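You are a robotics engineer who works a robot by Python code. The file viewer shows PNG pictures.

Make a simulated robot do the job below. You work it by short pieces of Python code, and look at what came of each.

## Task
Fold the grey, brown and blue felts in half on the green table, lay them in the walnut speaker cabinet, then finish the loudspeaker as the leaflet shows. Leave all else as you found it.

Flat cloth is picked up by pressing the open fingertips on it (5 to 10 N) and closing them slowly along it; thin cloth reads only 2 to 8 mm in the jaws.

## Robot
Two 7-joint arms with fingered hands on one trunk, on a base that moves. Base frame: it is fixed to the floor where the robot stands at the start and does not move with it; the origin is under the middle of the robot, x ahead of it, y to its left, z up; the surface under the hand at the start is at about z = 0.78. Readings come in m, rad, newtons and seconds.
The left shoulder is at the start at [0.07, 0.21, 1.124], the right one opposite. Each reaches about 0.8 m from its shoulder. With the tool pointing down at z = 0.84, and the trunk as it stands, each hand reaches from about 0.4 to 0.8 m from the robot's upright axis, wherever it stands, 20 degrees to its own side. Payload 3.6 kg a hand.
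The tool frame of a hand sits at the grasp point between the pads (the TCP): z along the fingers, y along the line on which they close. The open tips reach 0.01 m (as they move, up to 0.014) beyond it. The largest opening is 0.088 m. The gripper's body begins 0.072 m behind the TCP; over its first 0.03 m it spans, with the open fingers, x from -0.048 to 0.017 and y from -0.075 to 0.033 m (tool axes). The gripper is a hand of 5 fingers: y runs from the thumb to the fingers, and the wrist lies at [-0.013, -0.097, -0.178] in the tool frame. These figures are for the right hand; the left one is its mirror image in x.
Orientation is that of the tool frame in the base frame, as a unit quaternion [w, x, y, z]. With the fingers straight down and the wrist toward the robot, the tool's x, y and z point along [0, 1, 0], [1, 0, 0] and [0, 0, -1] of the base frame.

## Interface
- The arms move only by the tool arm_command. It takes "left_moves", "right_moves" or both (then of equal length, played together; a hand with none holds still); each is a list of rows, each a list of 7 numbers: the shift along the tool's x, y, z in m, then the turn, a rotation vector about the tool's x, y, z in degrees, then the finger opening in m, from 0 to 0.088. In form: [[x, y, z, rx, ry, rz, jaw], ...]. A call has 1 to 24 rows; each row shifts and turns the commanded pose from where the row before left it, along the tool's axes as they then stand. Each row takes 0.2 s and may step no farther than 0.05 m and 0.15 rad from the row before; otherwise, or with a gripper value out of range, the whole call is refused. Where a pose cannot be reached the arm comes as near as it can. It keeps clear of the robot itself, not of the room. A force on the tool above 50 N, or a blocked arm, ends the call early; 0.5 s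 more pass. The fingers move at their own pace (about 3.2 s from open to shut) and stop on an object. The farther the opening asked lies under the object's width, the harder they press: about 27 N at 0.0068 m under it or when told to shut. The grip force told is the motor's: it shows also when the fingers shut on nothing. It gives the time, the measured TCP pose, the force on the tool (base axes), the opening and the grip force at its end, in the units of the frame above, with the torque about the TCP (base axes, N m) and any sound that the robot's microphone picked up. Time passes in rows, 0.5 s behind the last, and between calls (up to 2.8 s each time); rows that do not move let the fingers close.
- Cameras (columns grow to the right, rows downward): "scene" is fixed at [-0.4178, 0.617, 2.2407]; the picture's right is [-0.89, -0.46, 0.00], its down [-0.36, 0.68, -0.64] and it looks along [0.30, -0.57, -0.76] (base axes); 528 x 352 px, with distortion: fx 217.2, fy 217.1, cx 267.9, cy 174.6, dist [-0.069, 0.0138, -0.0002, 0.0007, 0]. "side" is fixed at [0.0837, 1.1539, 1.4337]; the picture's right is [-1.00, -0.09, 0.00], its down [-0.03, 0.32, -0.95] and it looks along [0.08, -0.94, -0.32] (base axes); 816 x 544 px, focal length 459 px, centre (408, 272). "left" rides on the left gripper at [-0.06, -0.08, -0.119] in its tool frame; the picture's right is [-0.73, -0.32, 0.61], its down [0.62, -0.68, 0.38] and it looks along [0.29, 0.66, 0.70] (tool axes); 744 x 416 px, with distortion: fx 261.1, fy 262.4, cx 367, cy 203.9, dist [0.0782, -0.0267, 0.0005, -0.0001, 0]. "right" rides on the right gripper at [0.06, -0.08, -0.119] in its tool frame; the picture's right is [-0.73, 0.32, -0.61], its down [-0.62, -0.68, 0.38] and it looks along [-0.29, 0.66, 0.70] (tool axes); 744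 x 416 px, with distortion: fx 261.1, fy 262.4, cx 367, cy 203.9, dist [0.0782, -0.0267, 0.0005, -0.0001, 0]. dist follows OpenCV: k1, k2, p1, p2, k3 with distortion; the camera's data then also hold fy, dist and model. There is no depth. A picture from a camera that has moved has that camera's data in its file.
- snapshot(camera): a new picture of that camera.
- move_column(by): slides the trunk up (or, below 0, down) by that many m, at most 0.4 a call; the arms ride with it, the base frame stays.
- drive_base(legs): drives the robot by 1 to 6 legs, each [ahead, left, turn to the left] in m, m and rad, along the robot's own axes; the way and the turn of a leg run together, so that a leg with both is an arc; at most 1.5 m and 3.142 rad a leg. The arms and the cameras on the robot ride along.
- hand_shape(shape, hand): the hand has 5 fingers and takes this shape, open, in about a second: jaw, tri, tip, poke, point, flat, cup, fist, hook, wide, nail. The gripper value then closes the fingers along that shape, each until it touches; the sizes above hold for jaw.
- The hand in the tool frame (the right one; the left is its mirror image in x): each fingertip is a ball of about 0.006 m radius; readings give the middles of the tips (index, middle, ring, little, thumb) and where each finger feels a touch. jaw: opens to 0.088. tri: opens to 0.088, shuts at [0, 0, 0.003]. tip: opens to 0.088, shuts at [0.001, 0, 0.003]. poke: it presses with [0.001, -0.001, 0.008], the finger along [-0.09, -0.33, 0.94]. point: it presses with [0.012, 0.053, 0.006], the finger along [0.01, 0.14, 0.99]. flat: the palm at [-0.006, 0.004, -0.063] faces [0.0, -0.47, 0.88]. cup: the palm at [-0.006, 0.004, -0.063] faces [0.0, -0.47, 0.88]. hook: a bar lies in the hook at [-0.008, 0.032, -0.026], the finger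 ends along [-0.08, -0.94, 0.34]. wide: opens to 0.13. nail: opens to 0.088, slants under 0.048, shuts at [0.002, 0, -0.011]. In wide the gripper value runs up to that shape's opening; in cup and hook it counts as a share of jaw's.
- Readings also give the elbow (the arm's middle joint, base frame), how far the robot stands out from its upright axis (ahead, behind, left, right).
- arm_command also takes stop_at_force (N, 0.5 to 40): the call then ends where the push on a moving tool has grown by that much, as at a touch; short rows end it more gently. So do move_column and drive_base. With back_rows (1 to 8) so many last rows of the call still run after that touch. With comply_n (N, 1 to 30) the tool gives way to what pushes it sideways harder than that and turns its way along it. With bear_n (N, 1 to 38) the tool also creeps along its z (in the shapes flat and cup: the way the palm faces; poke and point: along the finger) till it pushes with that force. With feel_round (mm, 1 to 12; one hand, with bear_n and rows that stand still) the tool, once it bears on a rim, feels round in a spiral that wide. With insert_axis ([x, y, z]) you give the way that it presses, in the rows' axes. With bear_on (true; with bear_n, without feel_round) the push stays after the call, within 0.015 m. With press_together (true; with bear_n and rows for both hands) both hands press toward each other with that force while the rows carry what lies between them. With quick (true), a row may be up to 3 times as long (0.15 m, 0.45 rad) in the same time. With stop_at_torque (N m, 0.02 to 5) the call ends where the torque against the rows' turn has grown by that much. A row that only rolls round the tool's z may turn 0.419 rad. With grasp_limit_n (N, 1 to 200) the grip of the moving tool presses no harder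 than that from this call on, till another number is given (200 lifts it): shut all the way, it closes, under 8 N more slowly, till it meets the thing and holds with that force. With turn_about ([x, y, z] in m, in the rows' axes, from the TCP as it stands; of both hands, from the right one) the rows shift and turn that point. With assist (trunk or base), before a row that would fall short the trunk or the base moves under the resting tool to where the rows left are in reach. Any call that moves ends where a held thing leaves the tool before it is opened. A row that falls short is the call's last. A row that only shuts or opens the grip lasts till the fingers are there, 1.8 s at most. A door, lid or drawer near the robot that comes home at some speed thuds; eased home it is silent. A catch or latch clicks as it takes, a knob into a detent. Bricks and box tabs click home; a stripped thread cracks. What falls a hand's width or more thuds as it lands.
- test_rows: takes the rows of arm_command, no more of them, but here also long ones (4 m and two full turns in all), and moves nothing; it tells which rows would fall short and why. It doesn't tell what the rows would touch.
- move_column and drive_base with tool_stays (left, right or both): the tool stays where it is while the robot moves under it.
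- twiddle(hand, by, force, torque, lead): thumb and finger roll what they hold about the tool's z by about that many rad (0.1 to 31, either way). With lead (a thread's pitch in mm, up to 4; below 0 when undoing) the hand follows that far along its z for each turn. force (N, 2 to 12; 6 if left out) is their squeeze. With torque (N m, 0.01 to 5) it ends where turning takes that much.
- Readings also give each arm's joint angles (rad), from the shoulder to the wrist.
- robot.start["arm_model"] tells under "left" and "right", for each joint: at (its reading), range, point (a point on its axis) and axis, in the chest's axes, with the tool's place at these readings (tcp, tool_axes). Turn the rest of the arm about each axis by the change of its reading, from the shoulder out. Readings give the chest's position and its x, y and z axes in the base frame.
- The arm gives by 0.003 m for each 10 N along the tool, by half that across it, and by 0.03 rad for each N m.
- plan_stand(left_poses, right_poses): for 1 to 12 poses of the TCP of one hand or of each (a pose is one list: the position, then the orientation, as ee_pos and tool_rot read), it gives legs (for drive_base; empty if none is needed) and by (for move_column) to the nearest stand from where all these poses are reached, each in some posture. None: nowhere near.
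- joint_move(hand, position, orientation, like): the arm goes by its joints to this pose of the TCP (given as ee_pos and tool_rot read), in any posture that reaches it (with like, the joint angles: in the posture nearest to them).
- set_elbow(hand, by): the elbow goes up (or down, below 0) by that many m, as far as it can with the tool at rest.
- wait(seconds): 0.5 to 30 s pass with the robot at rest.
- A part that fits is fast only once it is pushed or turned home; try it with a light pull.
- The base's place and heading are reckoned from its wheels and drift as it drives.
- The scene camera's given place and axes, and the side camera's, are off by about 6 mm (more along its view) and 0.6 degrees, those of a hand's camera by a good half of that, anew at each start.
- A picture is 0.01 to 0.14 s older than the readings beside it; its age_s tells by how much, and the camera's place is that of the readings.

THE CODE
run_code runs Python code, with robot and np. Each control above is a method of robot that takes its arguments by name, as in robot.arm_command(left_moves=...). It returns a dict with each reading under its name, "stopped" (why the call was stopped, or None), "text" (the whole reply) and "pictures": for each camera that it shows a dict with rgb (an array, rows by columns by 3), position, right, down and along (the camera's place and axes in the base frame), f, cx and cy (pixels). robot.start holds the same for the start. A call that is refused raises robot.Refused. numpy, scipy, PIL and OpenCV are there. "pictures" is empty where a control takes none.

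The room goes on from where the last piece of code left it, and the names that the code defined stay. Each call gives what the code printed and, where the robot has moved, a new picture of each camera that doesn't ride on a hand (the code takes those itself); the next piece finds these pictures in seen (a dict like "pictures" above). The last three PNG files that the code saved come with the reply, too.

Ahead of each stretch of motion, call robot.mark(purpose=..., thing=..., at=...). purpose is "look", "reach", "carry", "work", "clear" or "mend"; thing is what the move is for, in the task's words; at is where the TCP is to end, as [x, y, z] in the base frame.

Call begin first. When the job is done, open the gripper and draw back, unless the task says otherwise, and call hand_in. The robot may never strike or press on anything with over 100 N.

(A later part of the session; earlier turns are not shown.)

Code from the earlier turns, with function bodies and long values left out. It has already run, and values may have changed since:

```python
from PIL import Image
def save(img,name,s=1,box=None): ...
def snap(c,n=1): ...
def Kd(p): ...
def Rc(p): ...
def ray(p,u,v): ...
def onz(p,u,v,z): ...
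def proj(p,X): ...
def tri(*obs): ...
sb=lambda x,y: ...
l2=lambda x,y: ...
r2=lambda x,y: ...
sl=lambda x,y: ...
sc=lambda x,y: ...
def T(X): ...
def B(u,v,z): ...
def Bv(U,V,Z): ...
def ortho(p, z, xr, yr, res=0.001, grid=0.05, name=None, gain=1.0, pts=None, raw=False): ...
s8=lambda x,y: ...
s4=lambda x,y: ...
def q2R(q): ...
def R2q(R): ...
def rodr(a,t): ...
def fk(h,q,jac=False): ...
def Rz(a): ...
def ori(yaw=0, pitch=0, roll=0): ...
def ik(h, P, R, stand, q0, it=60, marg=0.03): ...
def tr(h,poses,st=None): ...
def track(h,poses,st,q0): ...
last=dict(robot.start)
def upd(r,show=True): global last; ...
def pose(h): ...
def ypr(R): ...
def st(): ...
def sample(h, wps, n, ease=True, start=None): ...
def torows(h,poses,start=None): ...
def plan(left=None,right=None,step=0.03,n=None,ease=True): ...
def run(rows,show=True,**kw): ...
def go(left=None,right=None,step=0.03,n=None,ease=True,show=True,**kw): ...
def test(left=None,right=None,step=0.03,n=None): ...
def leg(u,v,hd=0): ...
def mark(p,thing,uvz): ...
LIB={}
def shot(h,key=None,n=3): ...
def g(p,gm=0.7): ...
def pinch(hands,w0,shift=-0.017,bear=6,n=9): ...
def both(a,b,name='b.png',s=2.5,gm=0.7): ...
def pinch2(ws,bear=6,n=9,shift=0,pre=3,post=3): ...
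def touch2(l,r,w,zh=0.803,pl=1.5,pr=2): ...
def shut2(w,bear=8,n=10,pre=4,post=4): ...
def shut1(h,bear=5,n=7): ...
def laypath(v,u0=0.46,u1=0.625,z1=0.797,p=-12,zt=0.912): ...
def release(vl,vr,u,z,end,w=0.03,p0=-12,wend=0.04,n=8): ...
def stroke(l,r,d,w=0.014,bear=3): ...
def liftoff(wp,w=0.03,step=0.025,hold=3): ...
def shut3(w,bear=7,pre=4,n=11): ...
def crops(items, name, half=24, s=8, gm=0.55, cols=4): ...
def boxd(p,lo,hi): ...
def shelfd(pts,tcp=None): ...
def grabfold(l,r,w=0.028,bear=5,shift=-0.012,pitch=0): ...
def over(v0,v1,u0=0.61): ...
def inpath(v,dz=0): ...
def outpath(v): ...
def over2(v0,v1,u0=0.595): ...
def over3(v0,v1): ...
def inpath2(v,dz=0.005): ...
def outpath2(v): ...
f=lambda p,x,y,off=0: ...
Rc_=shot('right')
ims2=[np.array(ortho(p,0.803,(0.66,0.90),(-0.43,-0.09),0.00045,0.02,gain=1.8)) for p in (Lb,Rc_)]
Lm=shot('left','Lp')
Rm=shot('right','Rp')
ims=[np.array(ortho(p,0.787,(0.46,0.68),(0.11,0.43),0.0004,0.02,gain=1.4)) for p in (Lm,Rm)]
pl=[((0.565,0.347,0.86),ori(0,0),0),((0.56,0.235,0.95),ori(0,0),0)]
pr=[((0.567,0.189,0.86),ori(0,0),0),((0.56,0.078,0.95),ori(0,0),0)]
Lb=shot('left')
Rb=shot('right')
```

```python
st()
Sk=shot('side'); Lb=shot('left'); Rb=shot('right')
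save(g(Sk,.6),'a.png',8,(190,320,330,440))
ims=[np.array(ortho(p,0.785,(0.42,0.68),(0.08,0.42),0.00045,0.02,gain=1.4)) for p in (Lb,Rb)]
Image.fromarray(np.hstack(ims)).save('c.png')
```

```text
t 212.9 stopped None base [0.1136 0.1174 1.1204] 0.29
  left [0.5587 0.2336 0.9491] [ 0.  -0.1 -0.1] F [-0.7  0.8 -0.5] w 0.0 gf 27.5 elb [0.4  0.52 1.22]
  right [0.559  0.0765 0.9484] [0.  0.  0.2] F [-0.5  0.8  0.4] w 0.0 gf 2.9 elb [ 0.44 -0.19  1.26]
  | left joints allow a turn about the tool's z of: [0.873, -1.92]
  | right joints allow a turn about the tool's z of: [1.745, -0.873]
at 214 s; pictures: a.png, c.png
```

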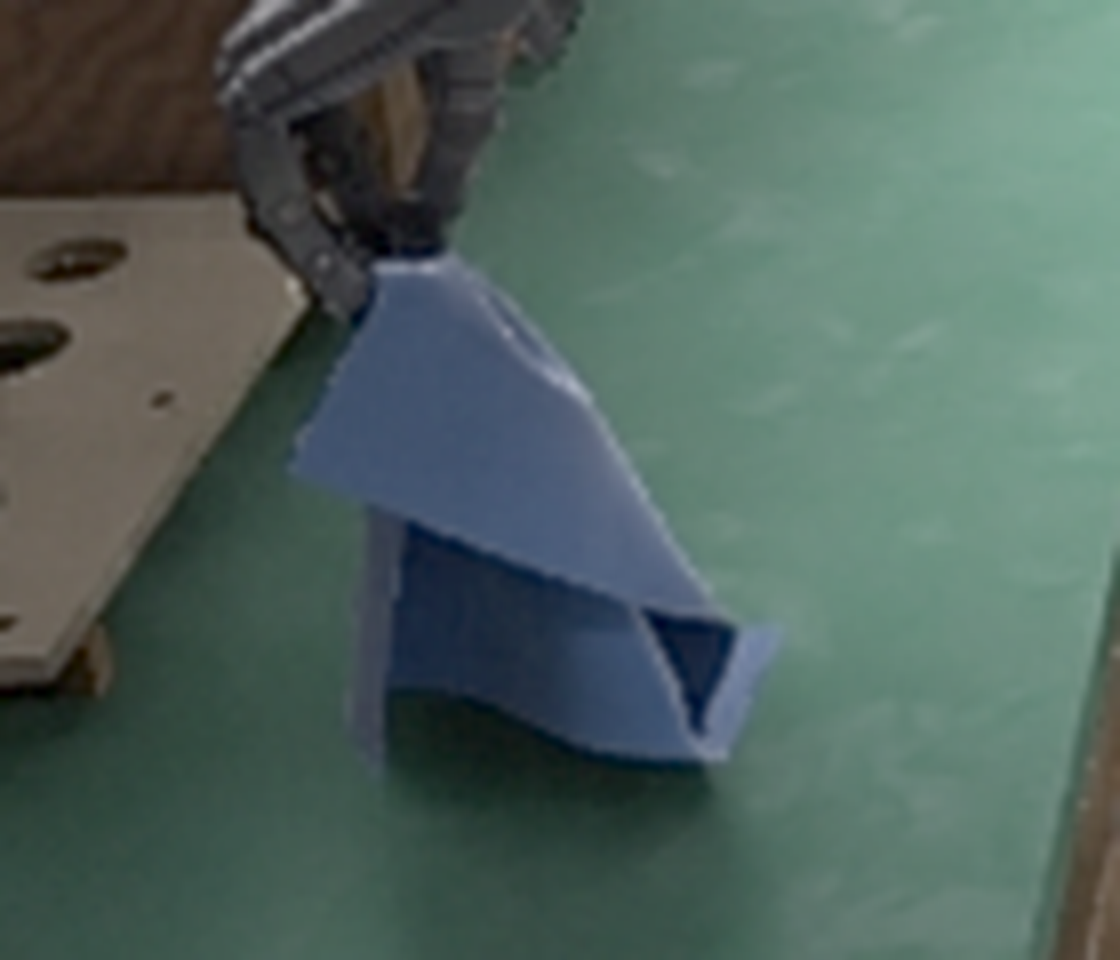

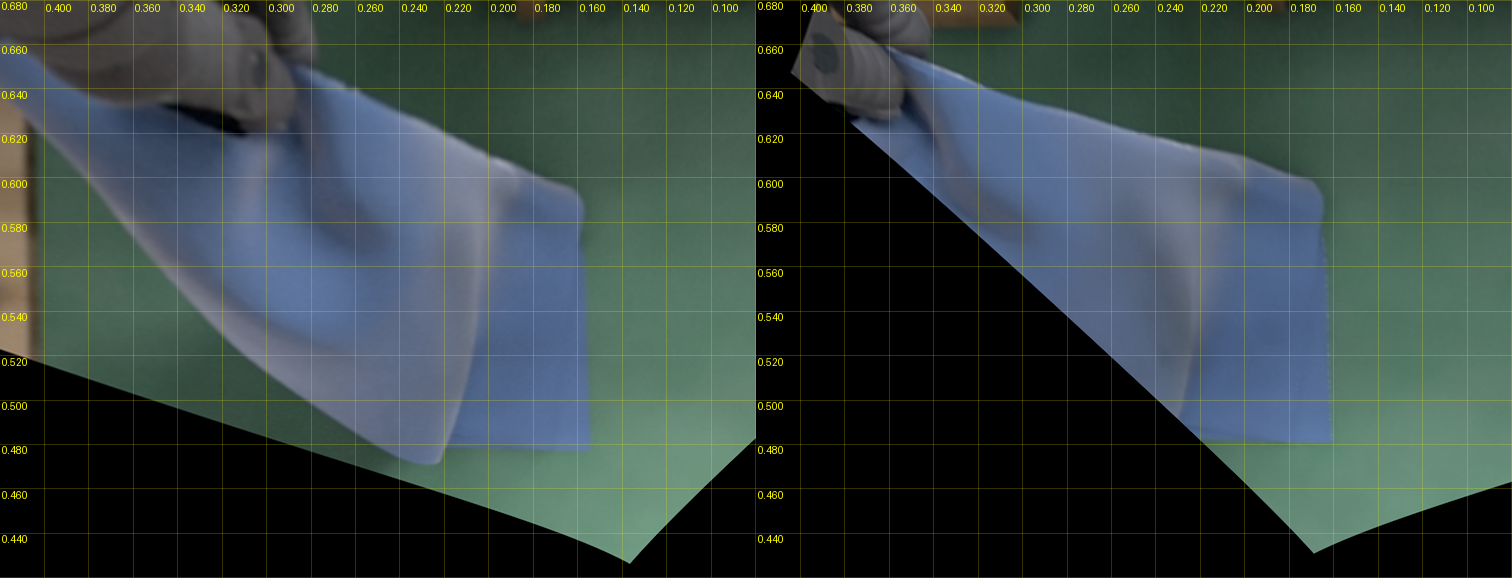

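```python
mark('mend','blue felt',(0.59,0.365,0.80))
pl=[((0.53,0.295,0.915),ori(0,0),0),((0.548,0.345,0.85),ori(0,0),0),((0.578,0.362,0.812),ori(0,0),0),((0.592,0.366,0.80),ori(0,0),0)]
pr=[((0.555,0.135,0.925),ori(0,0),0.03),((0.575,0.18,0.88),ori(0,0),0.03),((0.59,0.2,0.85),ori(0,0),0.03)]
go(left=pl,right=pr,step=0.012)
Sk=shot('side'); Lb=shot('left'); Rb=shot('right')
save(np.vstack([g(Lb,.6),g(Rb,.6)]),'a.png',1.4)
ims=[np.array(ortho(p,0.786,(0.42,0.68),(0.10,0.44),0.00045,0.02,gain=1.4)) for p in (Sk,Rb)]
Image.fromarray(np.hstack(ims)).save('c.png')
```

```text
t 218.7 stopped None base [0.1136 0.1174 1.121 ] 0.29
  left [0.5935 0.3677 0.8002] [-0.1  0.1  0.2] F [-0.1  0.1  0.5] w 0.0 gf 26.8 elb [0.34 0.59 1.11]
  right [0.5908 0.2003 0.8497] [ 0.1 -0.1  0.1] F [-0.4  0.3  0.7] w 0.0294 gf 0.1 elb [ 0.48 -0.06  1.19]
  | left joints allow a turn about the tool's z of: [0.698, -0.698]
  | right joints allow a turn about the tool's z of: [0.873, -1.047]
at 219 s; pictures: scene, side, a.png, c.png
```

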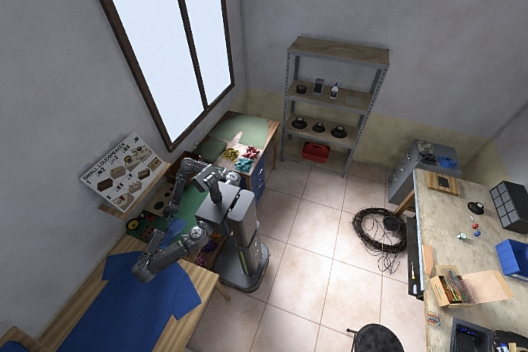

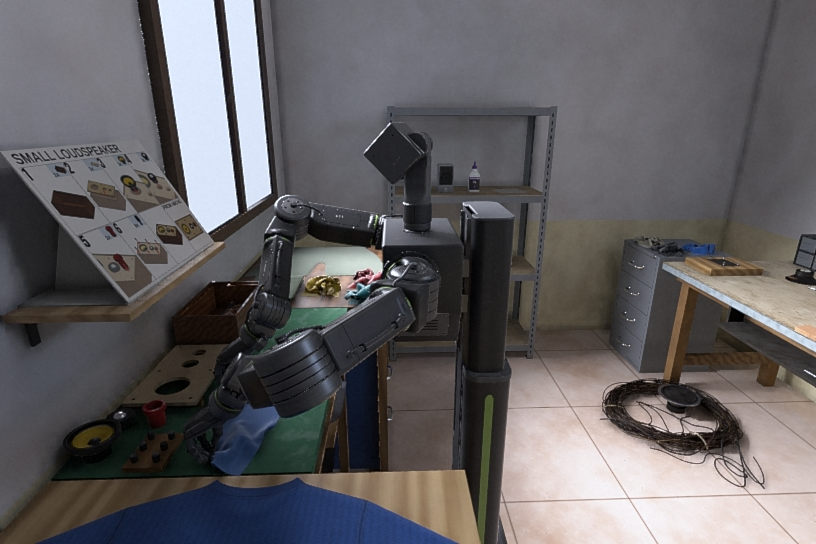

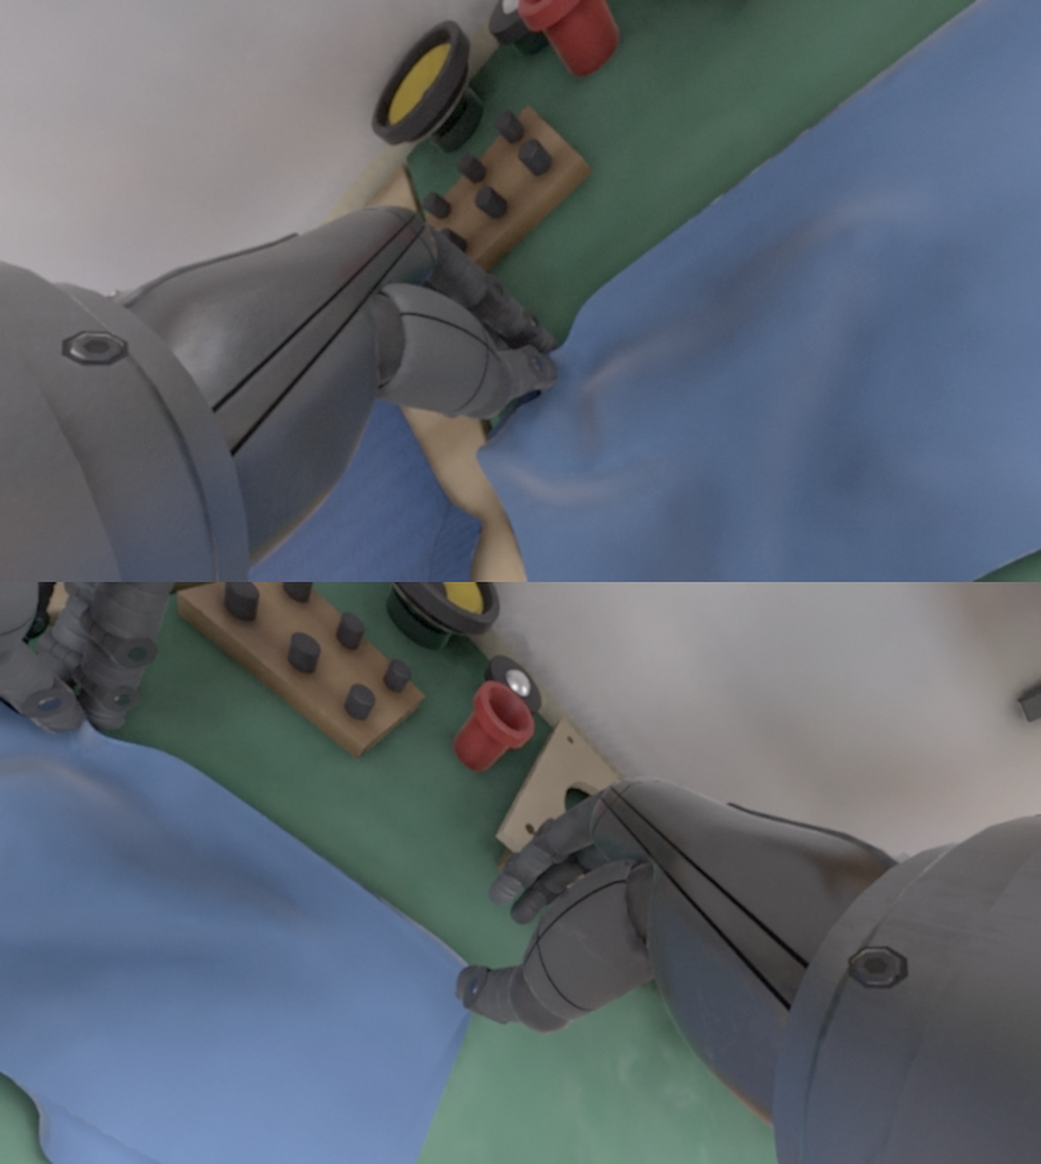

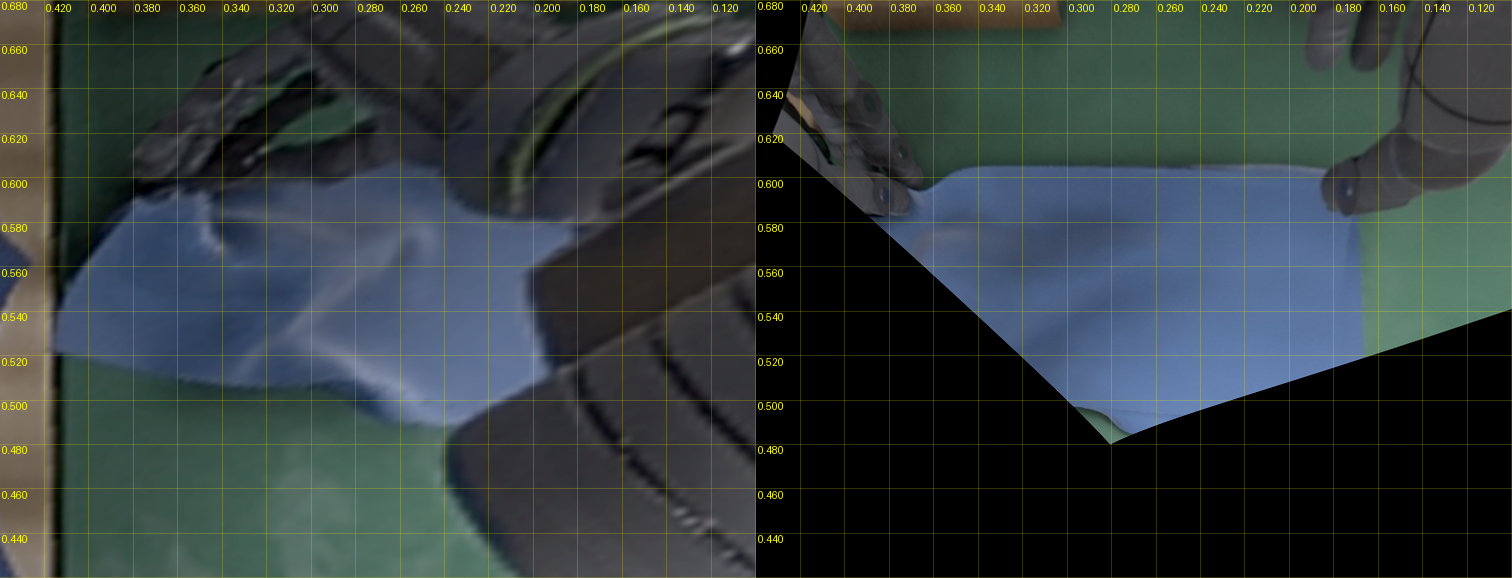

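```python
def grab1(h,p,w=0.032,bear=6,shift=-0.013,pitch=1.5):
    go(**{h:[((p[0],p[1],0.806),ori(0,pitch),w)]},step=0.018,show=False)
    go(**{h:[((p[0],p[1],0.786),ori(0,pitch),w)]},step=0.003,ease=False,stop_at_force=3,show=False)
    pa=shot(h)
    rows=[[0,0,0,0,0,0,w]]*2+[[0,shift/6,0,0,0,0,0]]*6+[[0,0,0,0,0,0,0]]*3
    for k in range(3):
        r_=run({h+'_moves':rows},bear_n=bear,show=False)
        if not r_['stopped'] or 'held thing' not in r_['stopped']: break
        print(r_['stopped']); rows=[[0,0,0,0,0,0,0]]*6
    st(); print(last[h+'_fingertips'])
    return pa
mark('mend','blue felt',(0.585,0.209,0.792))
pa=grab1('right',(0.598,0.209))
Lb=shot('left'); Rb=shot('right')
both(Lb,Rb); save(g(Rb),'a.png',1.5)
```

```text
t 224.7 stopped None base [0.1136 0.1174 1.1216] 0.29
  left [0.5932 0.3676 0.8004] [-0.1  0.1  0.2] F [-0.4  0.5 -0.2] w 0.0 gf 27.1 elb [0.34 0.59 1.11]
  right [0.5852 0.2089 0.7917] [ 0.1  1.5 -0. ] F [ 1.5 -0.2  5.4] w 0.0 gf 26.7 elb [ 0.49 -0.06  1.11]
  | left_mean force: [-0.52, 0.02, -0.24]
  | right_mean force: [1.76, 0.99, 5.68]
  | right joints allow a turn about the tool's z of: [0.524, -1.396]
[[0.0047, 0.0031, 0.0036], [-0.0101, 0.0017, 0.0036], [-0.0231, -0.0009, 0.0003], [-0.0352, 0.0009, -0.0098], [-0.0001, -0.0095, 0.0031]]
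at 225 s; pictures: scene, side, b.png, a.png
```

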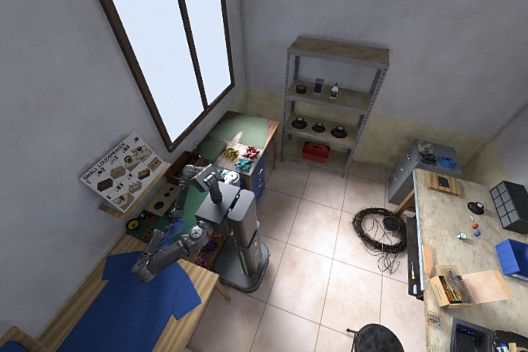

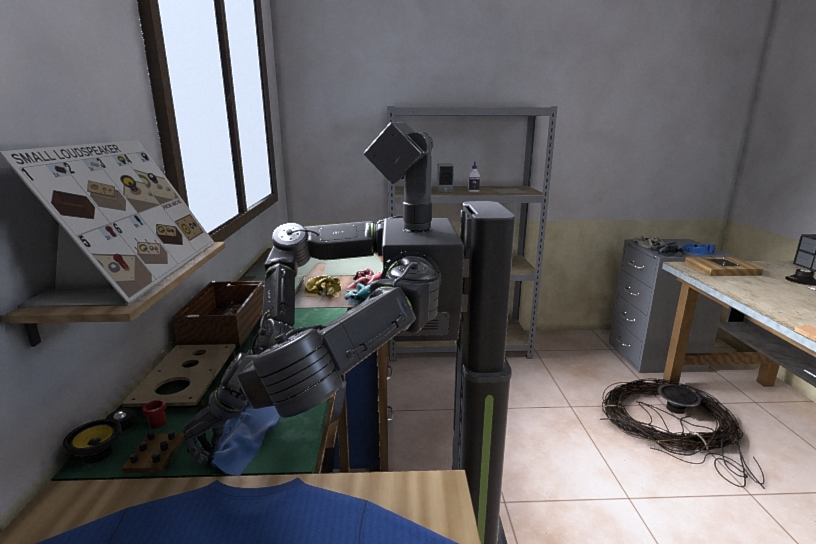

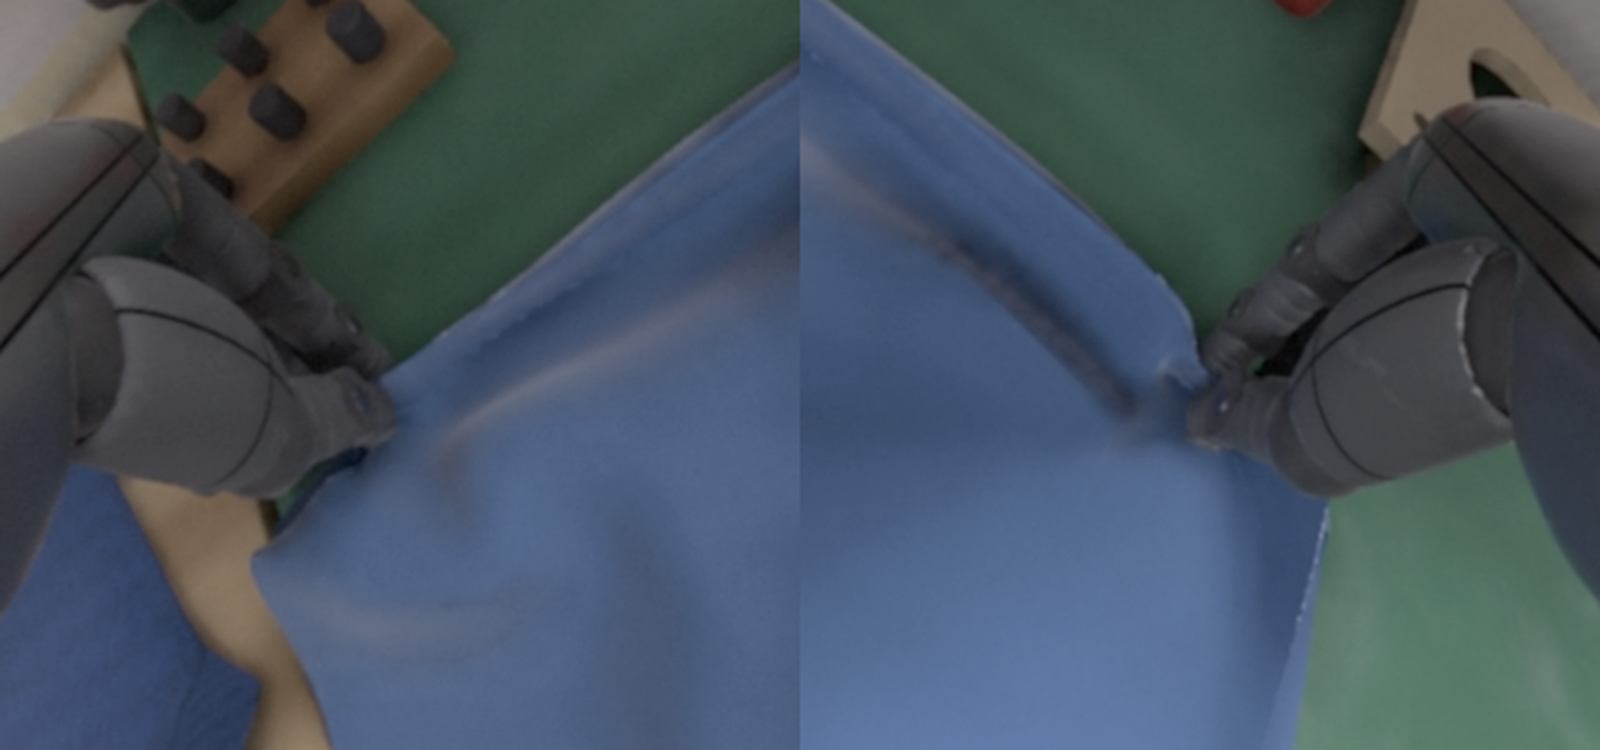

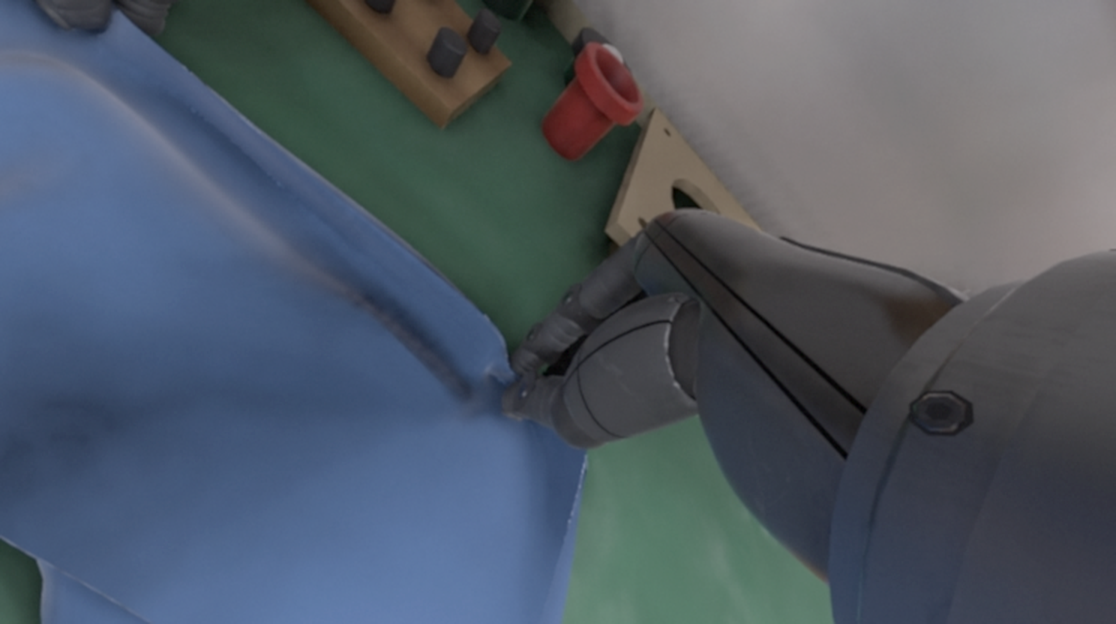

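```python
mark('carry','blue felt',(0.81,-0.332,0.826))
go(left=[((0.583,0.366,0.83),ori(0,0),0)],right=[((0.58,0.209,0.828),ori(0,0),0)],n=4,show=False)
okR=last['right_gripper_force']>15 and last['left_gripper_force']>15
print(last['right_fingertips'],last['right_gripper_force'])
if okR:
    go(left=[((0.56,0.35,0.89),ori(0,0),0),((0.53,0.30,0.955),ori(0,0),0)],right=[((0.56,0.194,0.89),ori(0,0),0),((0.53,0.145,0.955),ori(0,0),0)],step=0.016)
Lb=shot('left'); Rb=shot('right'); Sk=shot('side')
save(np.vstack([g(Lb,.6),g(Rb,.6)]),'c.png',1.5)
save(g(Sk,.6),'a.png',8,(190,330,330,460))
```

```text
[[0.0047, 0.0031, 0.0036], [-0.0083, 0.0022, 0.0039], [-0.0231, -0.0009, 0.0003], [-0.0352, 0.0009, -0.0098], [-0.0001, -0.0095, 0.0031]] 27.1
t 228.4 stopped None base [0.1136 0.1174 1.1206] 0.29
  left [0.5303 0.3001 0.955 ] [ 0.1 -0.2 -0.1] F [-0.3  0.2 -0.2] w 0.0 gf 26.6 elb [0.34 0.59 1.18]
  right [0.5295 0.1451 0.9556] [-0.2  0.1 -0.1] F [-0.2  0.4  0.5] w 0.0 gf 26.7 elb [ 0.45 -0.12  1.28]
  | left joints allow a turn about the tool's z of: [0.873, -1.92]
  | right joints allow a turn about the tool's z of: [0.698, -1.047]
at 229 s; pictures: scene, side, c.png, a.png
```

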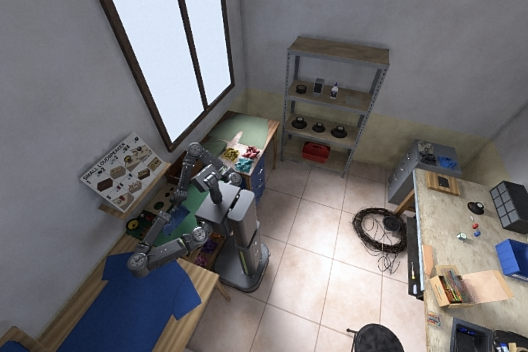

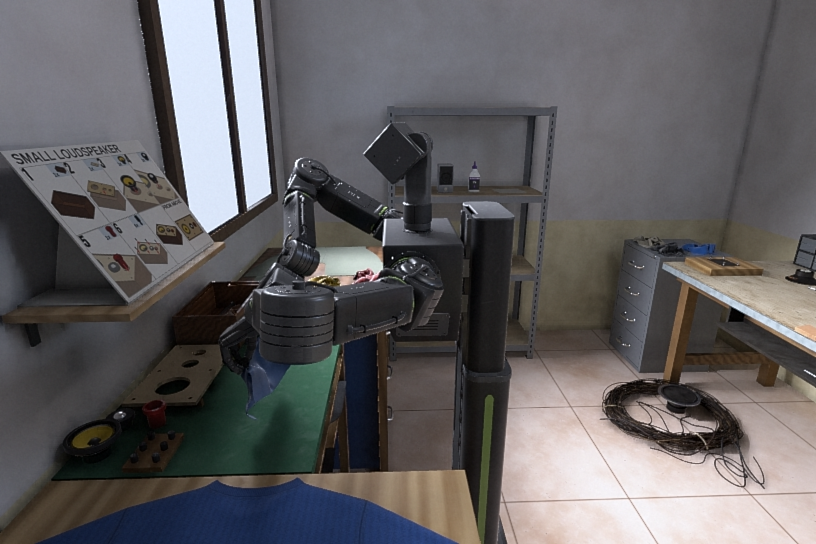

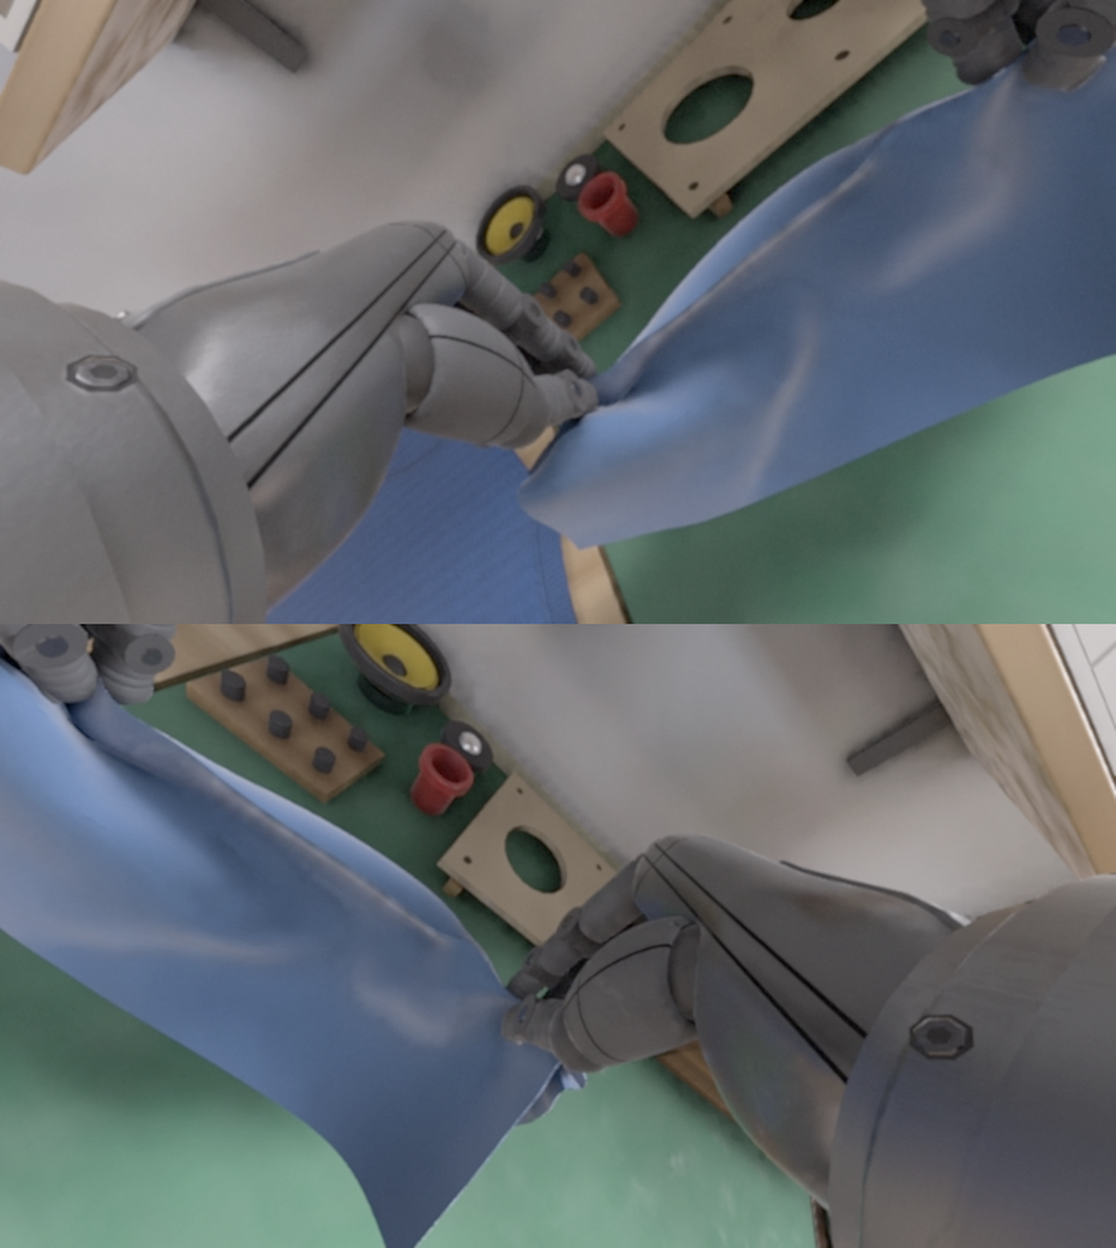

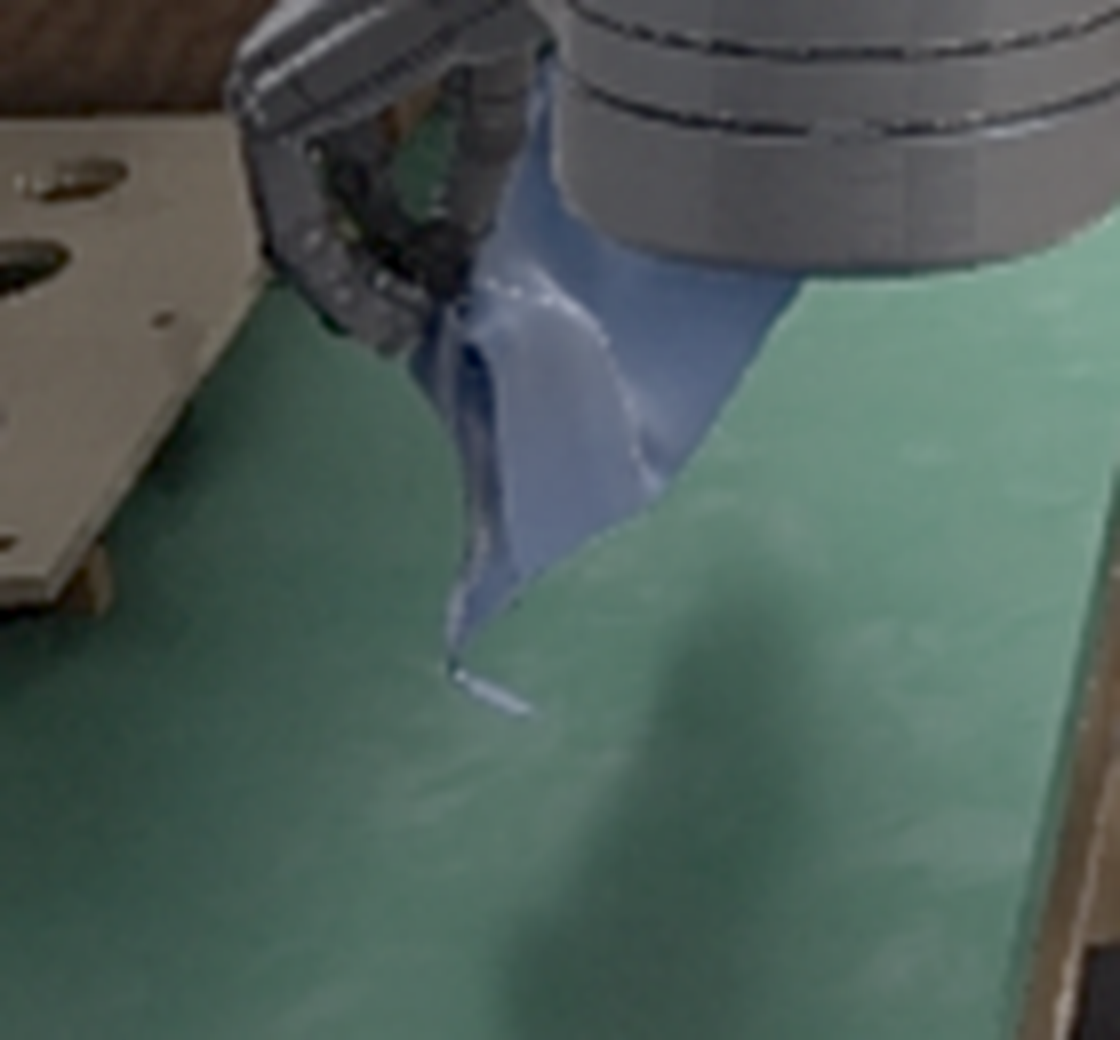

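```python
s8=lambda x,y:(Sk,190+(x+.5)/8-.5,330+(y+.5)/8-.5)
for nm,(x,y) in dict(tip=(530,712),bend=(455,670),mid=(660,492),pin=(450,300)).items():
    o,r=ray(*s8(x,y)); out=[]
    for v in (0.30,0.33,0.36):
        oT,rT=T(o),T(r); out.append((oT+rT*(v-oT[1])/rT[1]).round(3).tolist())
    print(nm,out)
for nm,(x,y) in dict(corner=(580,547),shoulder=(520,495),edge=(740,510)).items():
    o,r=ray(Lb,x/1.5,y/1.5); oT,rT=T(o),T(r)
    print(nm,[(oT+rT*(z-oT[2])/rT[2]).round(3).tolist() for z in (0.92,0.89,0.86,0.83)])
o,r=ray(Rb,400/1.5,630/1.5); oT,rT=T(o),T(r); print([(oT+rT*(z-oT[2])/rT[2]).round(3).tolist() for z in (0.92,0.89,0.86,0.83)])
Cb=shot('scene'); save(g(Cb,.6),'a.png',12,(150,190,220,250))
```

```text
tip [[0.519, 0.3, 0.828], [0.508, 0.33, 0.85], [0.498, 0.36, 0.872]]
bend [[0.537, 0.3, 0.842], [0.526, 0.33, 0.863], [0.515, 0.36, 0.884]]
mid [[0.479, 0.3, 0.895], [0.469, 0.33, 0.914], [0.46, 0.36, 0.933]]
pin [[0.526, 0.3, 0.952], [0.515, 0.33, 0.97], [0.505, 0.36, 0.987]]
corner [[0.486, 0.338, 0.92], [0.493, 0.356, 0.89], [0.5, 0.375, 0.86], [0.506, 0.394, 0.83]]
shoulder [[0.517, 0.359, 0.92], [0.529, 0.382, 0.89], [0.542, 0.405, 0.86], [0.555, 0.428, 0.83]]
edge [[0.471, 0.275, 0.92], [0.475, 0.282, 0.89], [0.479, 0.288, 0.86], [0.483, 0.295, 0.83]]
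[[0.451, 0.14, 0.92], [0.451, 0.127, 0.89], [0.451, 0.114, 0.86], [0.451, 0.101, 0.83]]
at 229 s; pictures: a.png
```

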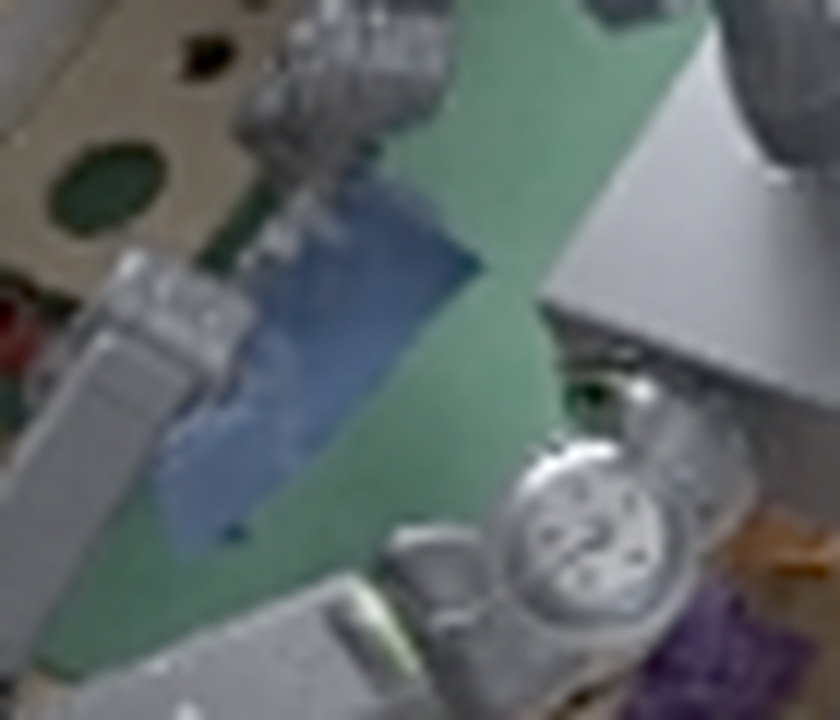

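```python
import inspect
st()
```

```text
t 228.4 stopped None base [0.1136 0.1174 1.1206] 0.29
  left [0.5303 0.3001 0.955 ] [ 0.1 -0.2 -0.1] F [-0.3  0.2 -0.2] w 0.0 gf 26.6 elb [0.34 0.59 1.18]
  right [0.5295 0.1451 0.9556] [-0.2  0.1 -0.1] F [-0.2  0.4  0.5] w 0.0 gf 26.7 elb [ 0.45 -0.12  1.28]
  | left joints allow a turn about the tool's z of: [0.873, -1.92]
  | right joints allow a turn about the tool's z of: [0.698, -1.047]
at 229 s; pictures: none, as the robot has not moved
```

```python
s=shot('side'); c=shot('scene')
save(g(s,1.3),'s.png',1.5); save(g(c,1.3),'c.png',2)
print(list(LIB.keys()))
```

```text
['L1', 'R1', 'L2', 'R2', 'L3', 'R3', 'L4', 'R4', 'L5', 'R5', 'L6', 'R6', 'L7', 'R7', 'L8', 'R8', 'L9', 'R9', 'Lc', 'Rc', 'Ld', 'Rd', 'Le', 'Re', 'Lf', 'Rf', 'Lg', 'Rg', 'Lh', 'Rh', 'Li', 'Ri', 'L0', 'R0', 'Lj', 'Rj', 'Sj', 'Cj', 'Lk', 'Rk', 'Ll', 'Rl', 'Lm', 'Rm', 'Ln', 'Rn', 'Lo', 'Ro', 'Lp', 'Rp']
at 229 s; pictures: s.png, c.png
```

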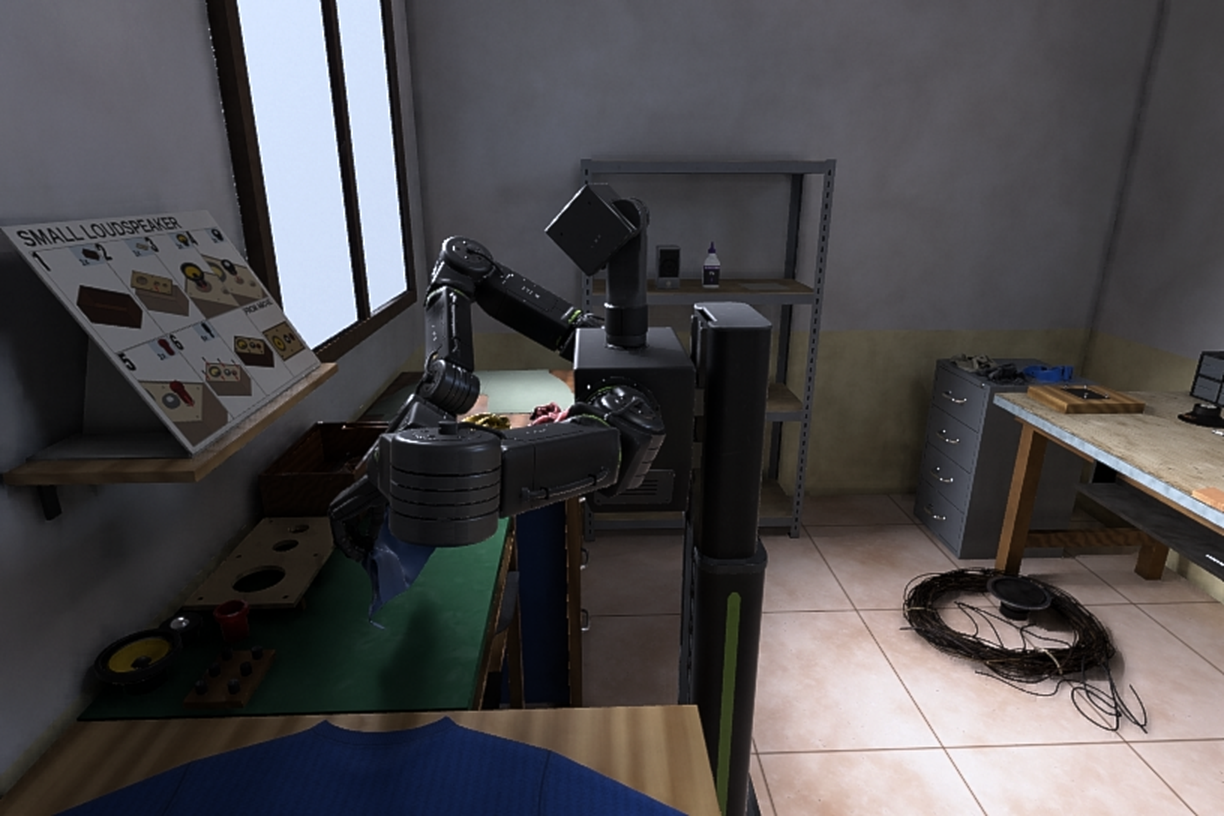

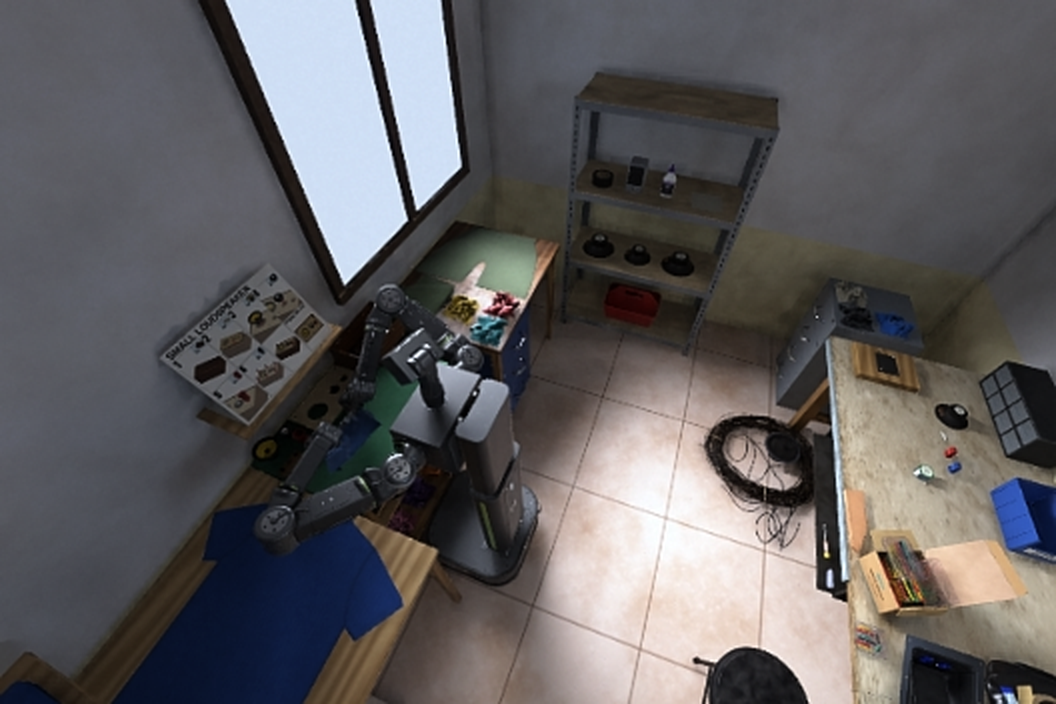

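```python
mark('carry','blue felt',(0.81,-0.254,0.83))
upd(robot.drive_base(legs=[leg(0.118,-0.14,0)]))
a=shot('left','Lq'); b=shot('right','Rq')
save(np.vstack([g(a,0.6),g(b,0.6)]),'b.png',1.6)
```

```text
t 230.6 stopped None base [ 0.1197 -0.1358  1.1206] 0.35
  left [0.5362 0.0474 0.9547] [ 0.1 -0.2 -0.3] F [ 0.2  0.1 -0.6] w 0.0 gf 27.1 elb [0.35 0.33 1.18]
  right [ 0.5353 -0.1074  0.9551] [-0.3 -0.1 -0.1] F [0.1 0.1 0. ] w 0.0 gf 27.1 elb [ 0.45 -0.38  1.28]
at 231 s; pictures: scene, side, b.png
```

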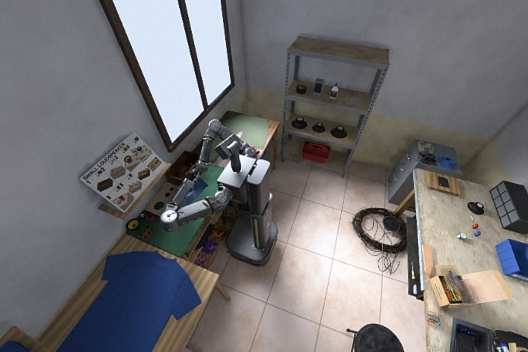

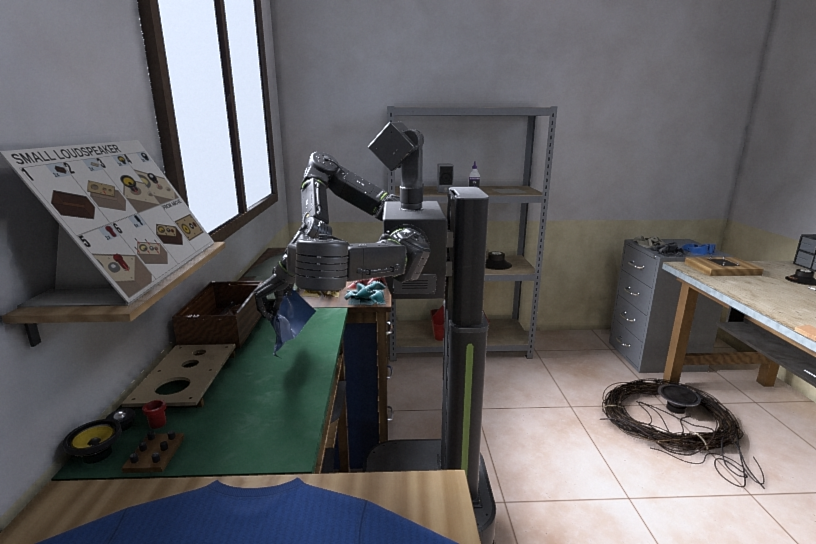

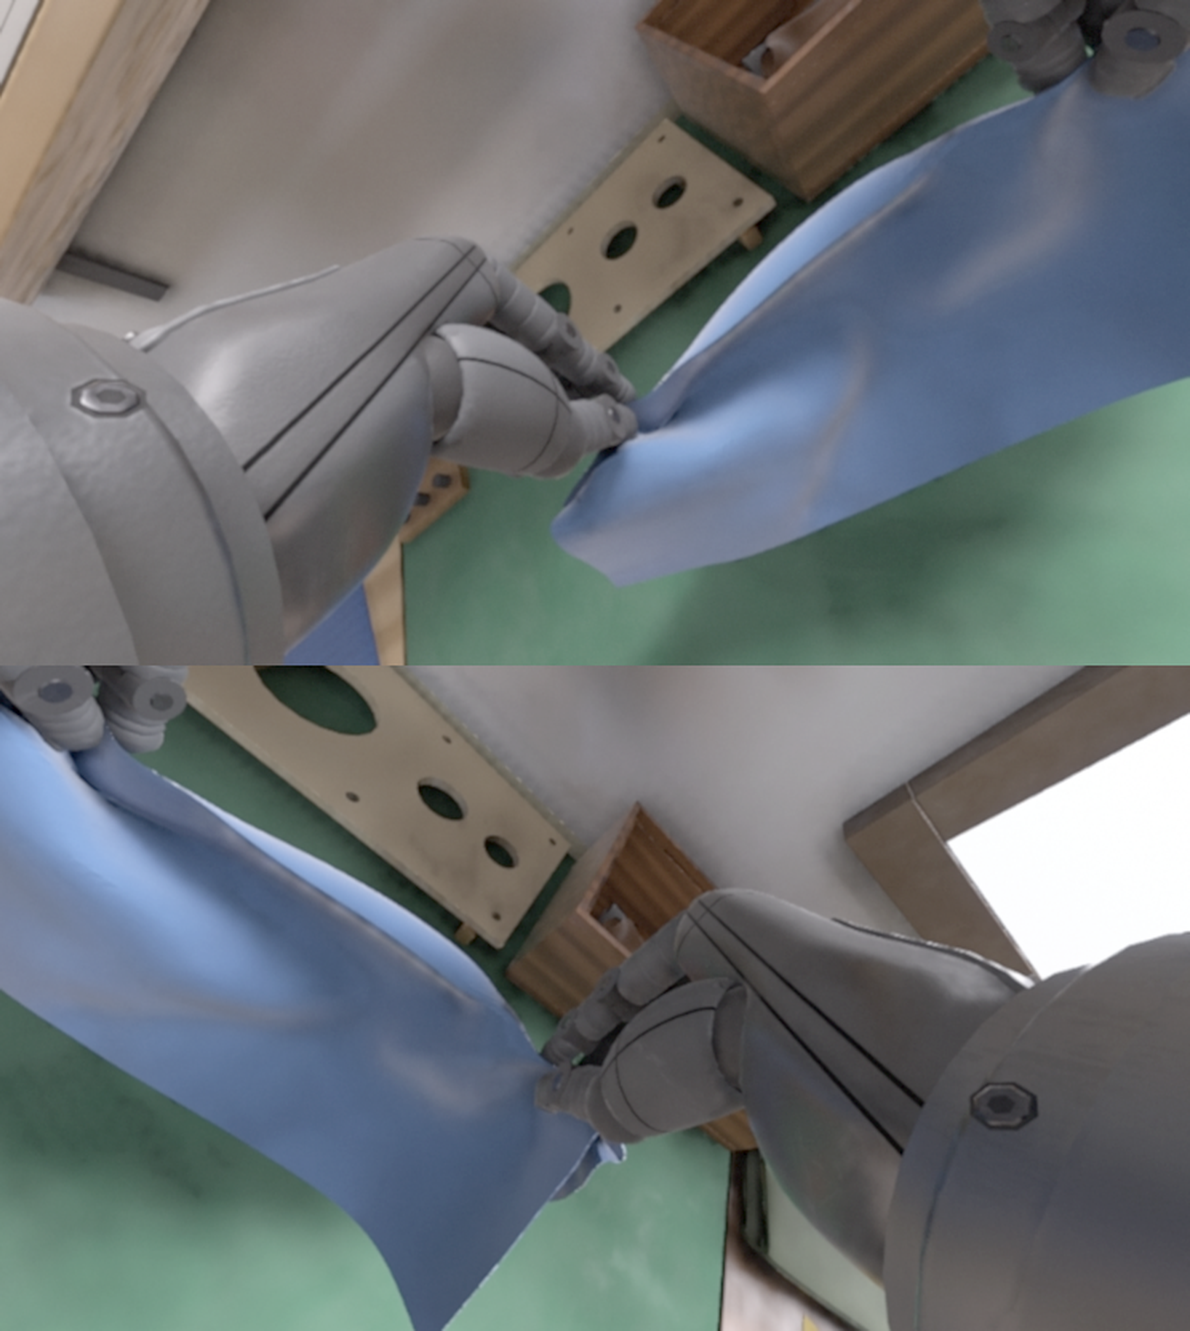

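```python
for nm,(l,r) in dict(far=((637,26),(638,802-666)),near=((768,93),(577,909-666)),nearbot=((807,202),(508,970-666))).items():
    X,e=tri((a,l[0]/1.6,l[1]/1.6),(b,r[0]/1.6,r[1]/1.6)); print(nm,T(X),e)
s=shot('side'); save(g(s,0.7),'s.png',5,(160,230,360,380))
crops([(a,(0.862,-0.106,0.891),'far'),(a,(0.681,-0.106,0.891),'near'),(b,(0.862,-0.106,0.891),'far'),(b,(0.681,-0.106,0.891),'near')],'k.png')
```

```text
far [ 0.7989 -0.0862  0.9175] [0.0013, 0.0013]
near [ 0.6343 -0.0854  0.9275] [0.0022, 0.0022]
nearbot [ 0.6429 -0.0869  0.8352] [0.0036, 0.0036]
at 231 s; pictures: s.png, k.png
```

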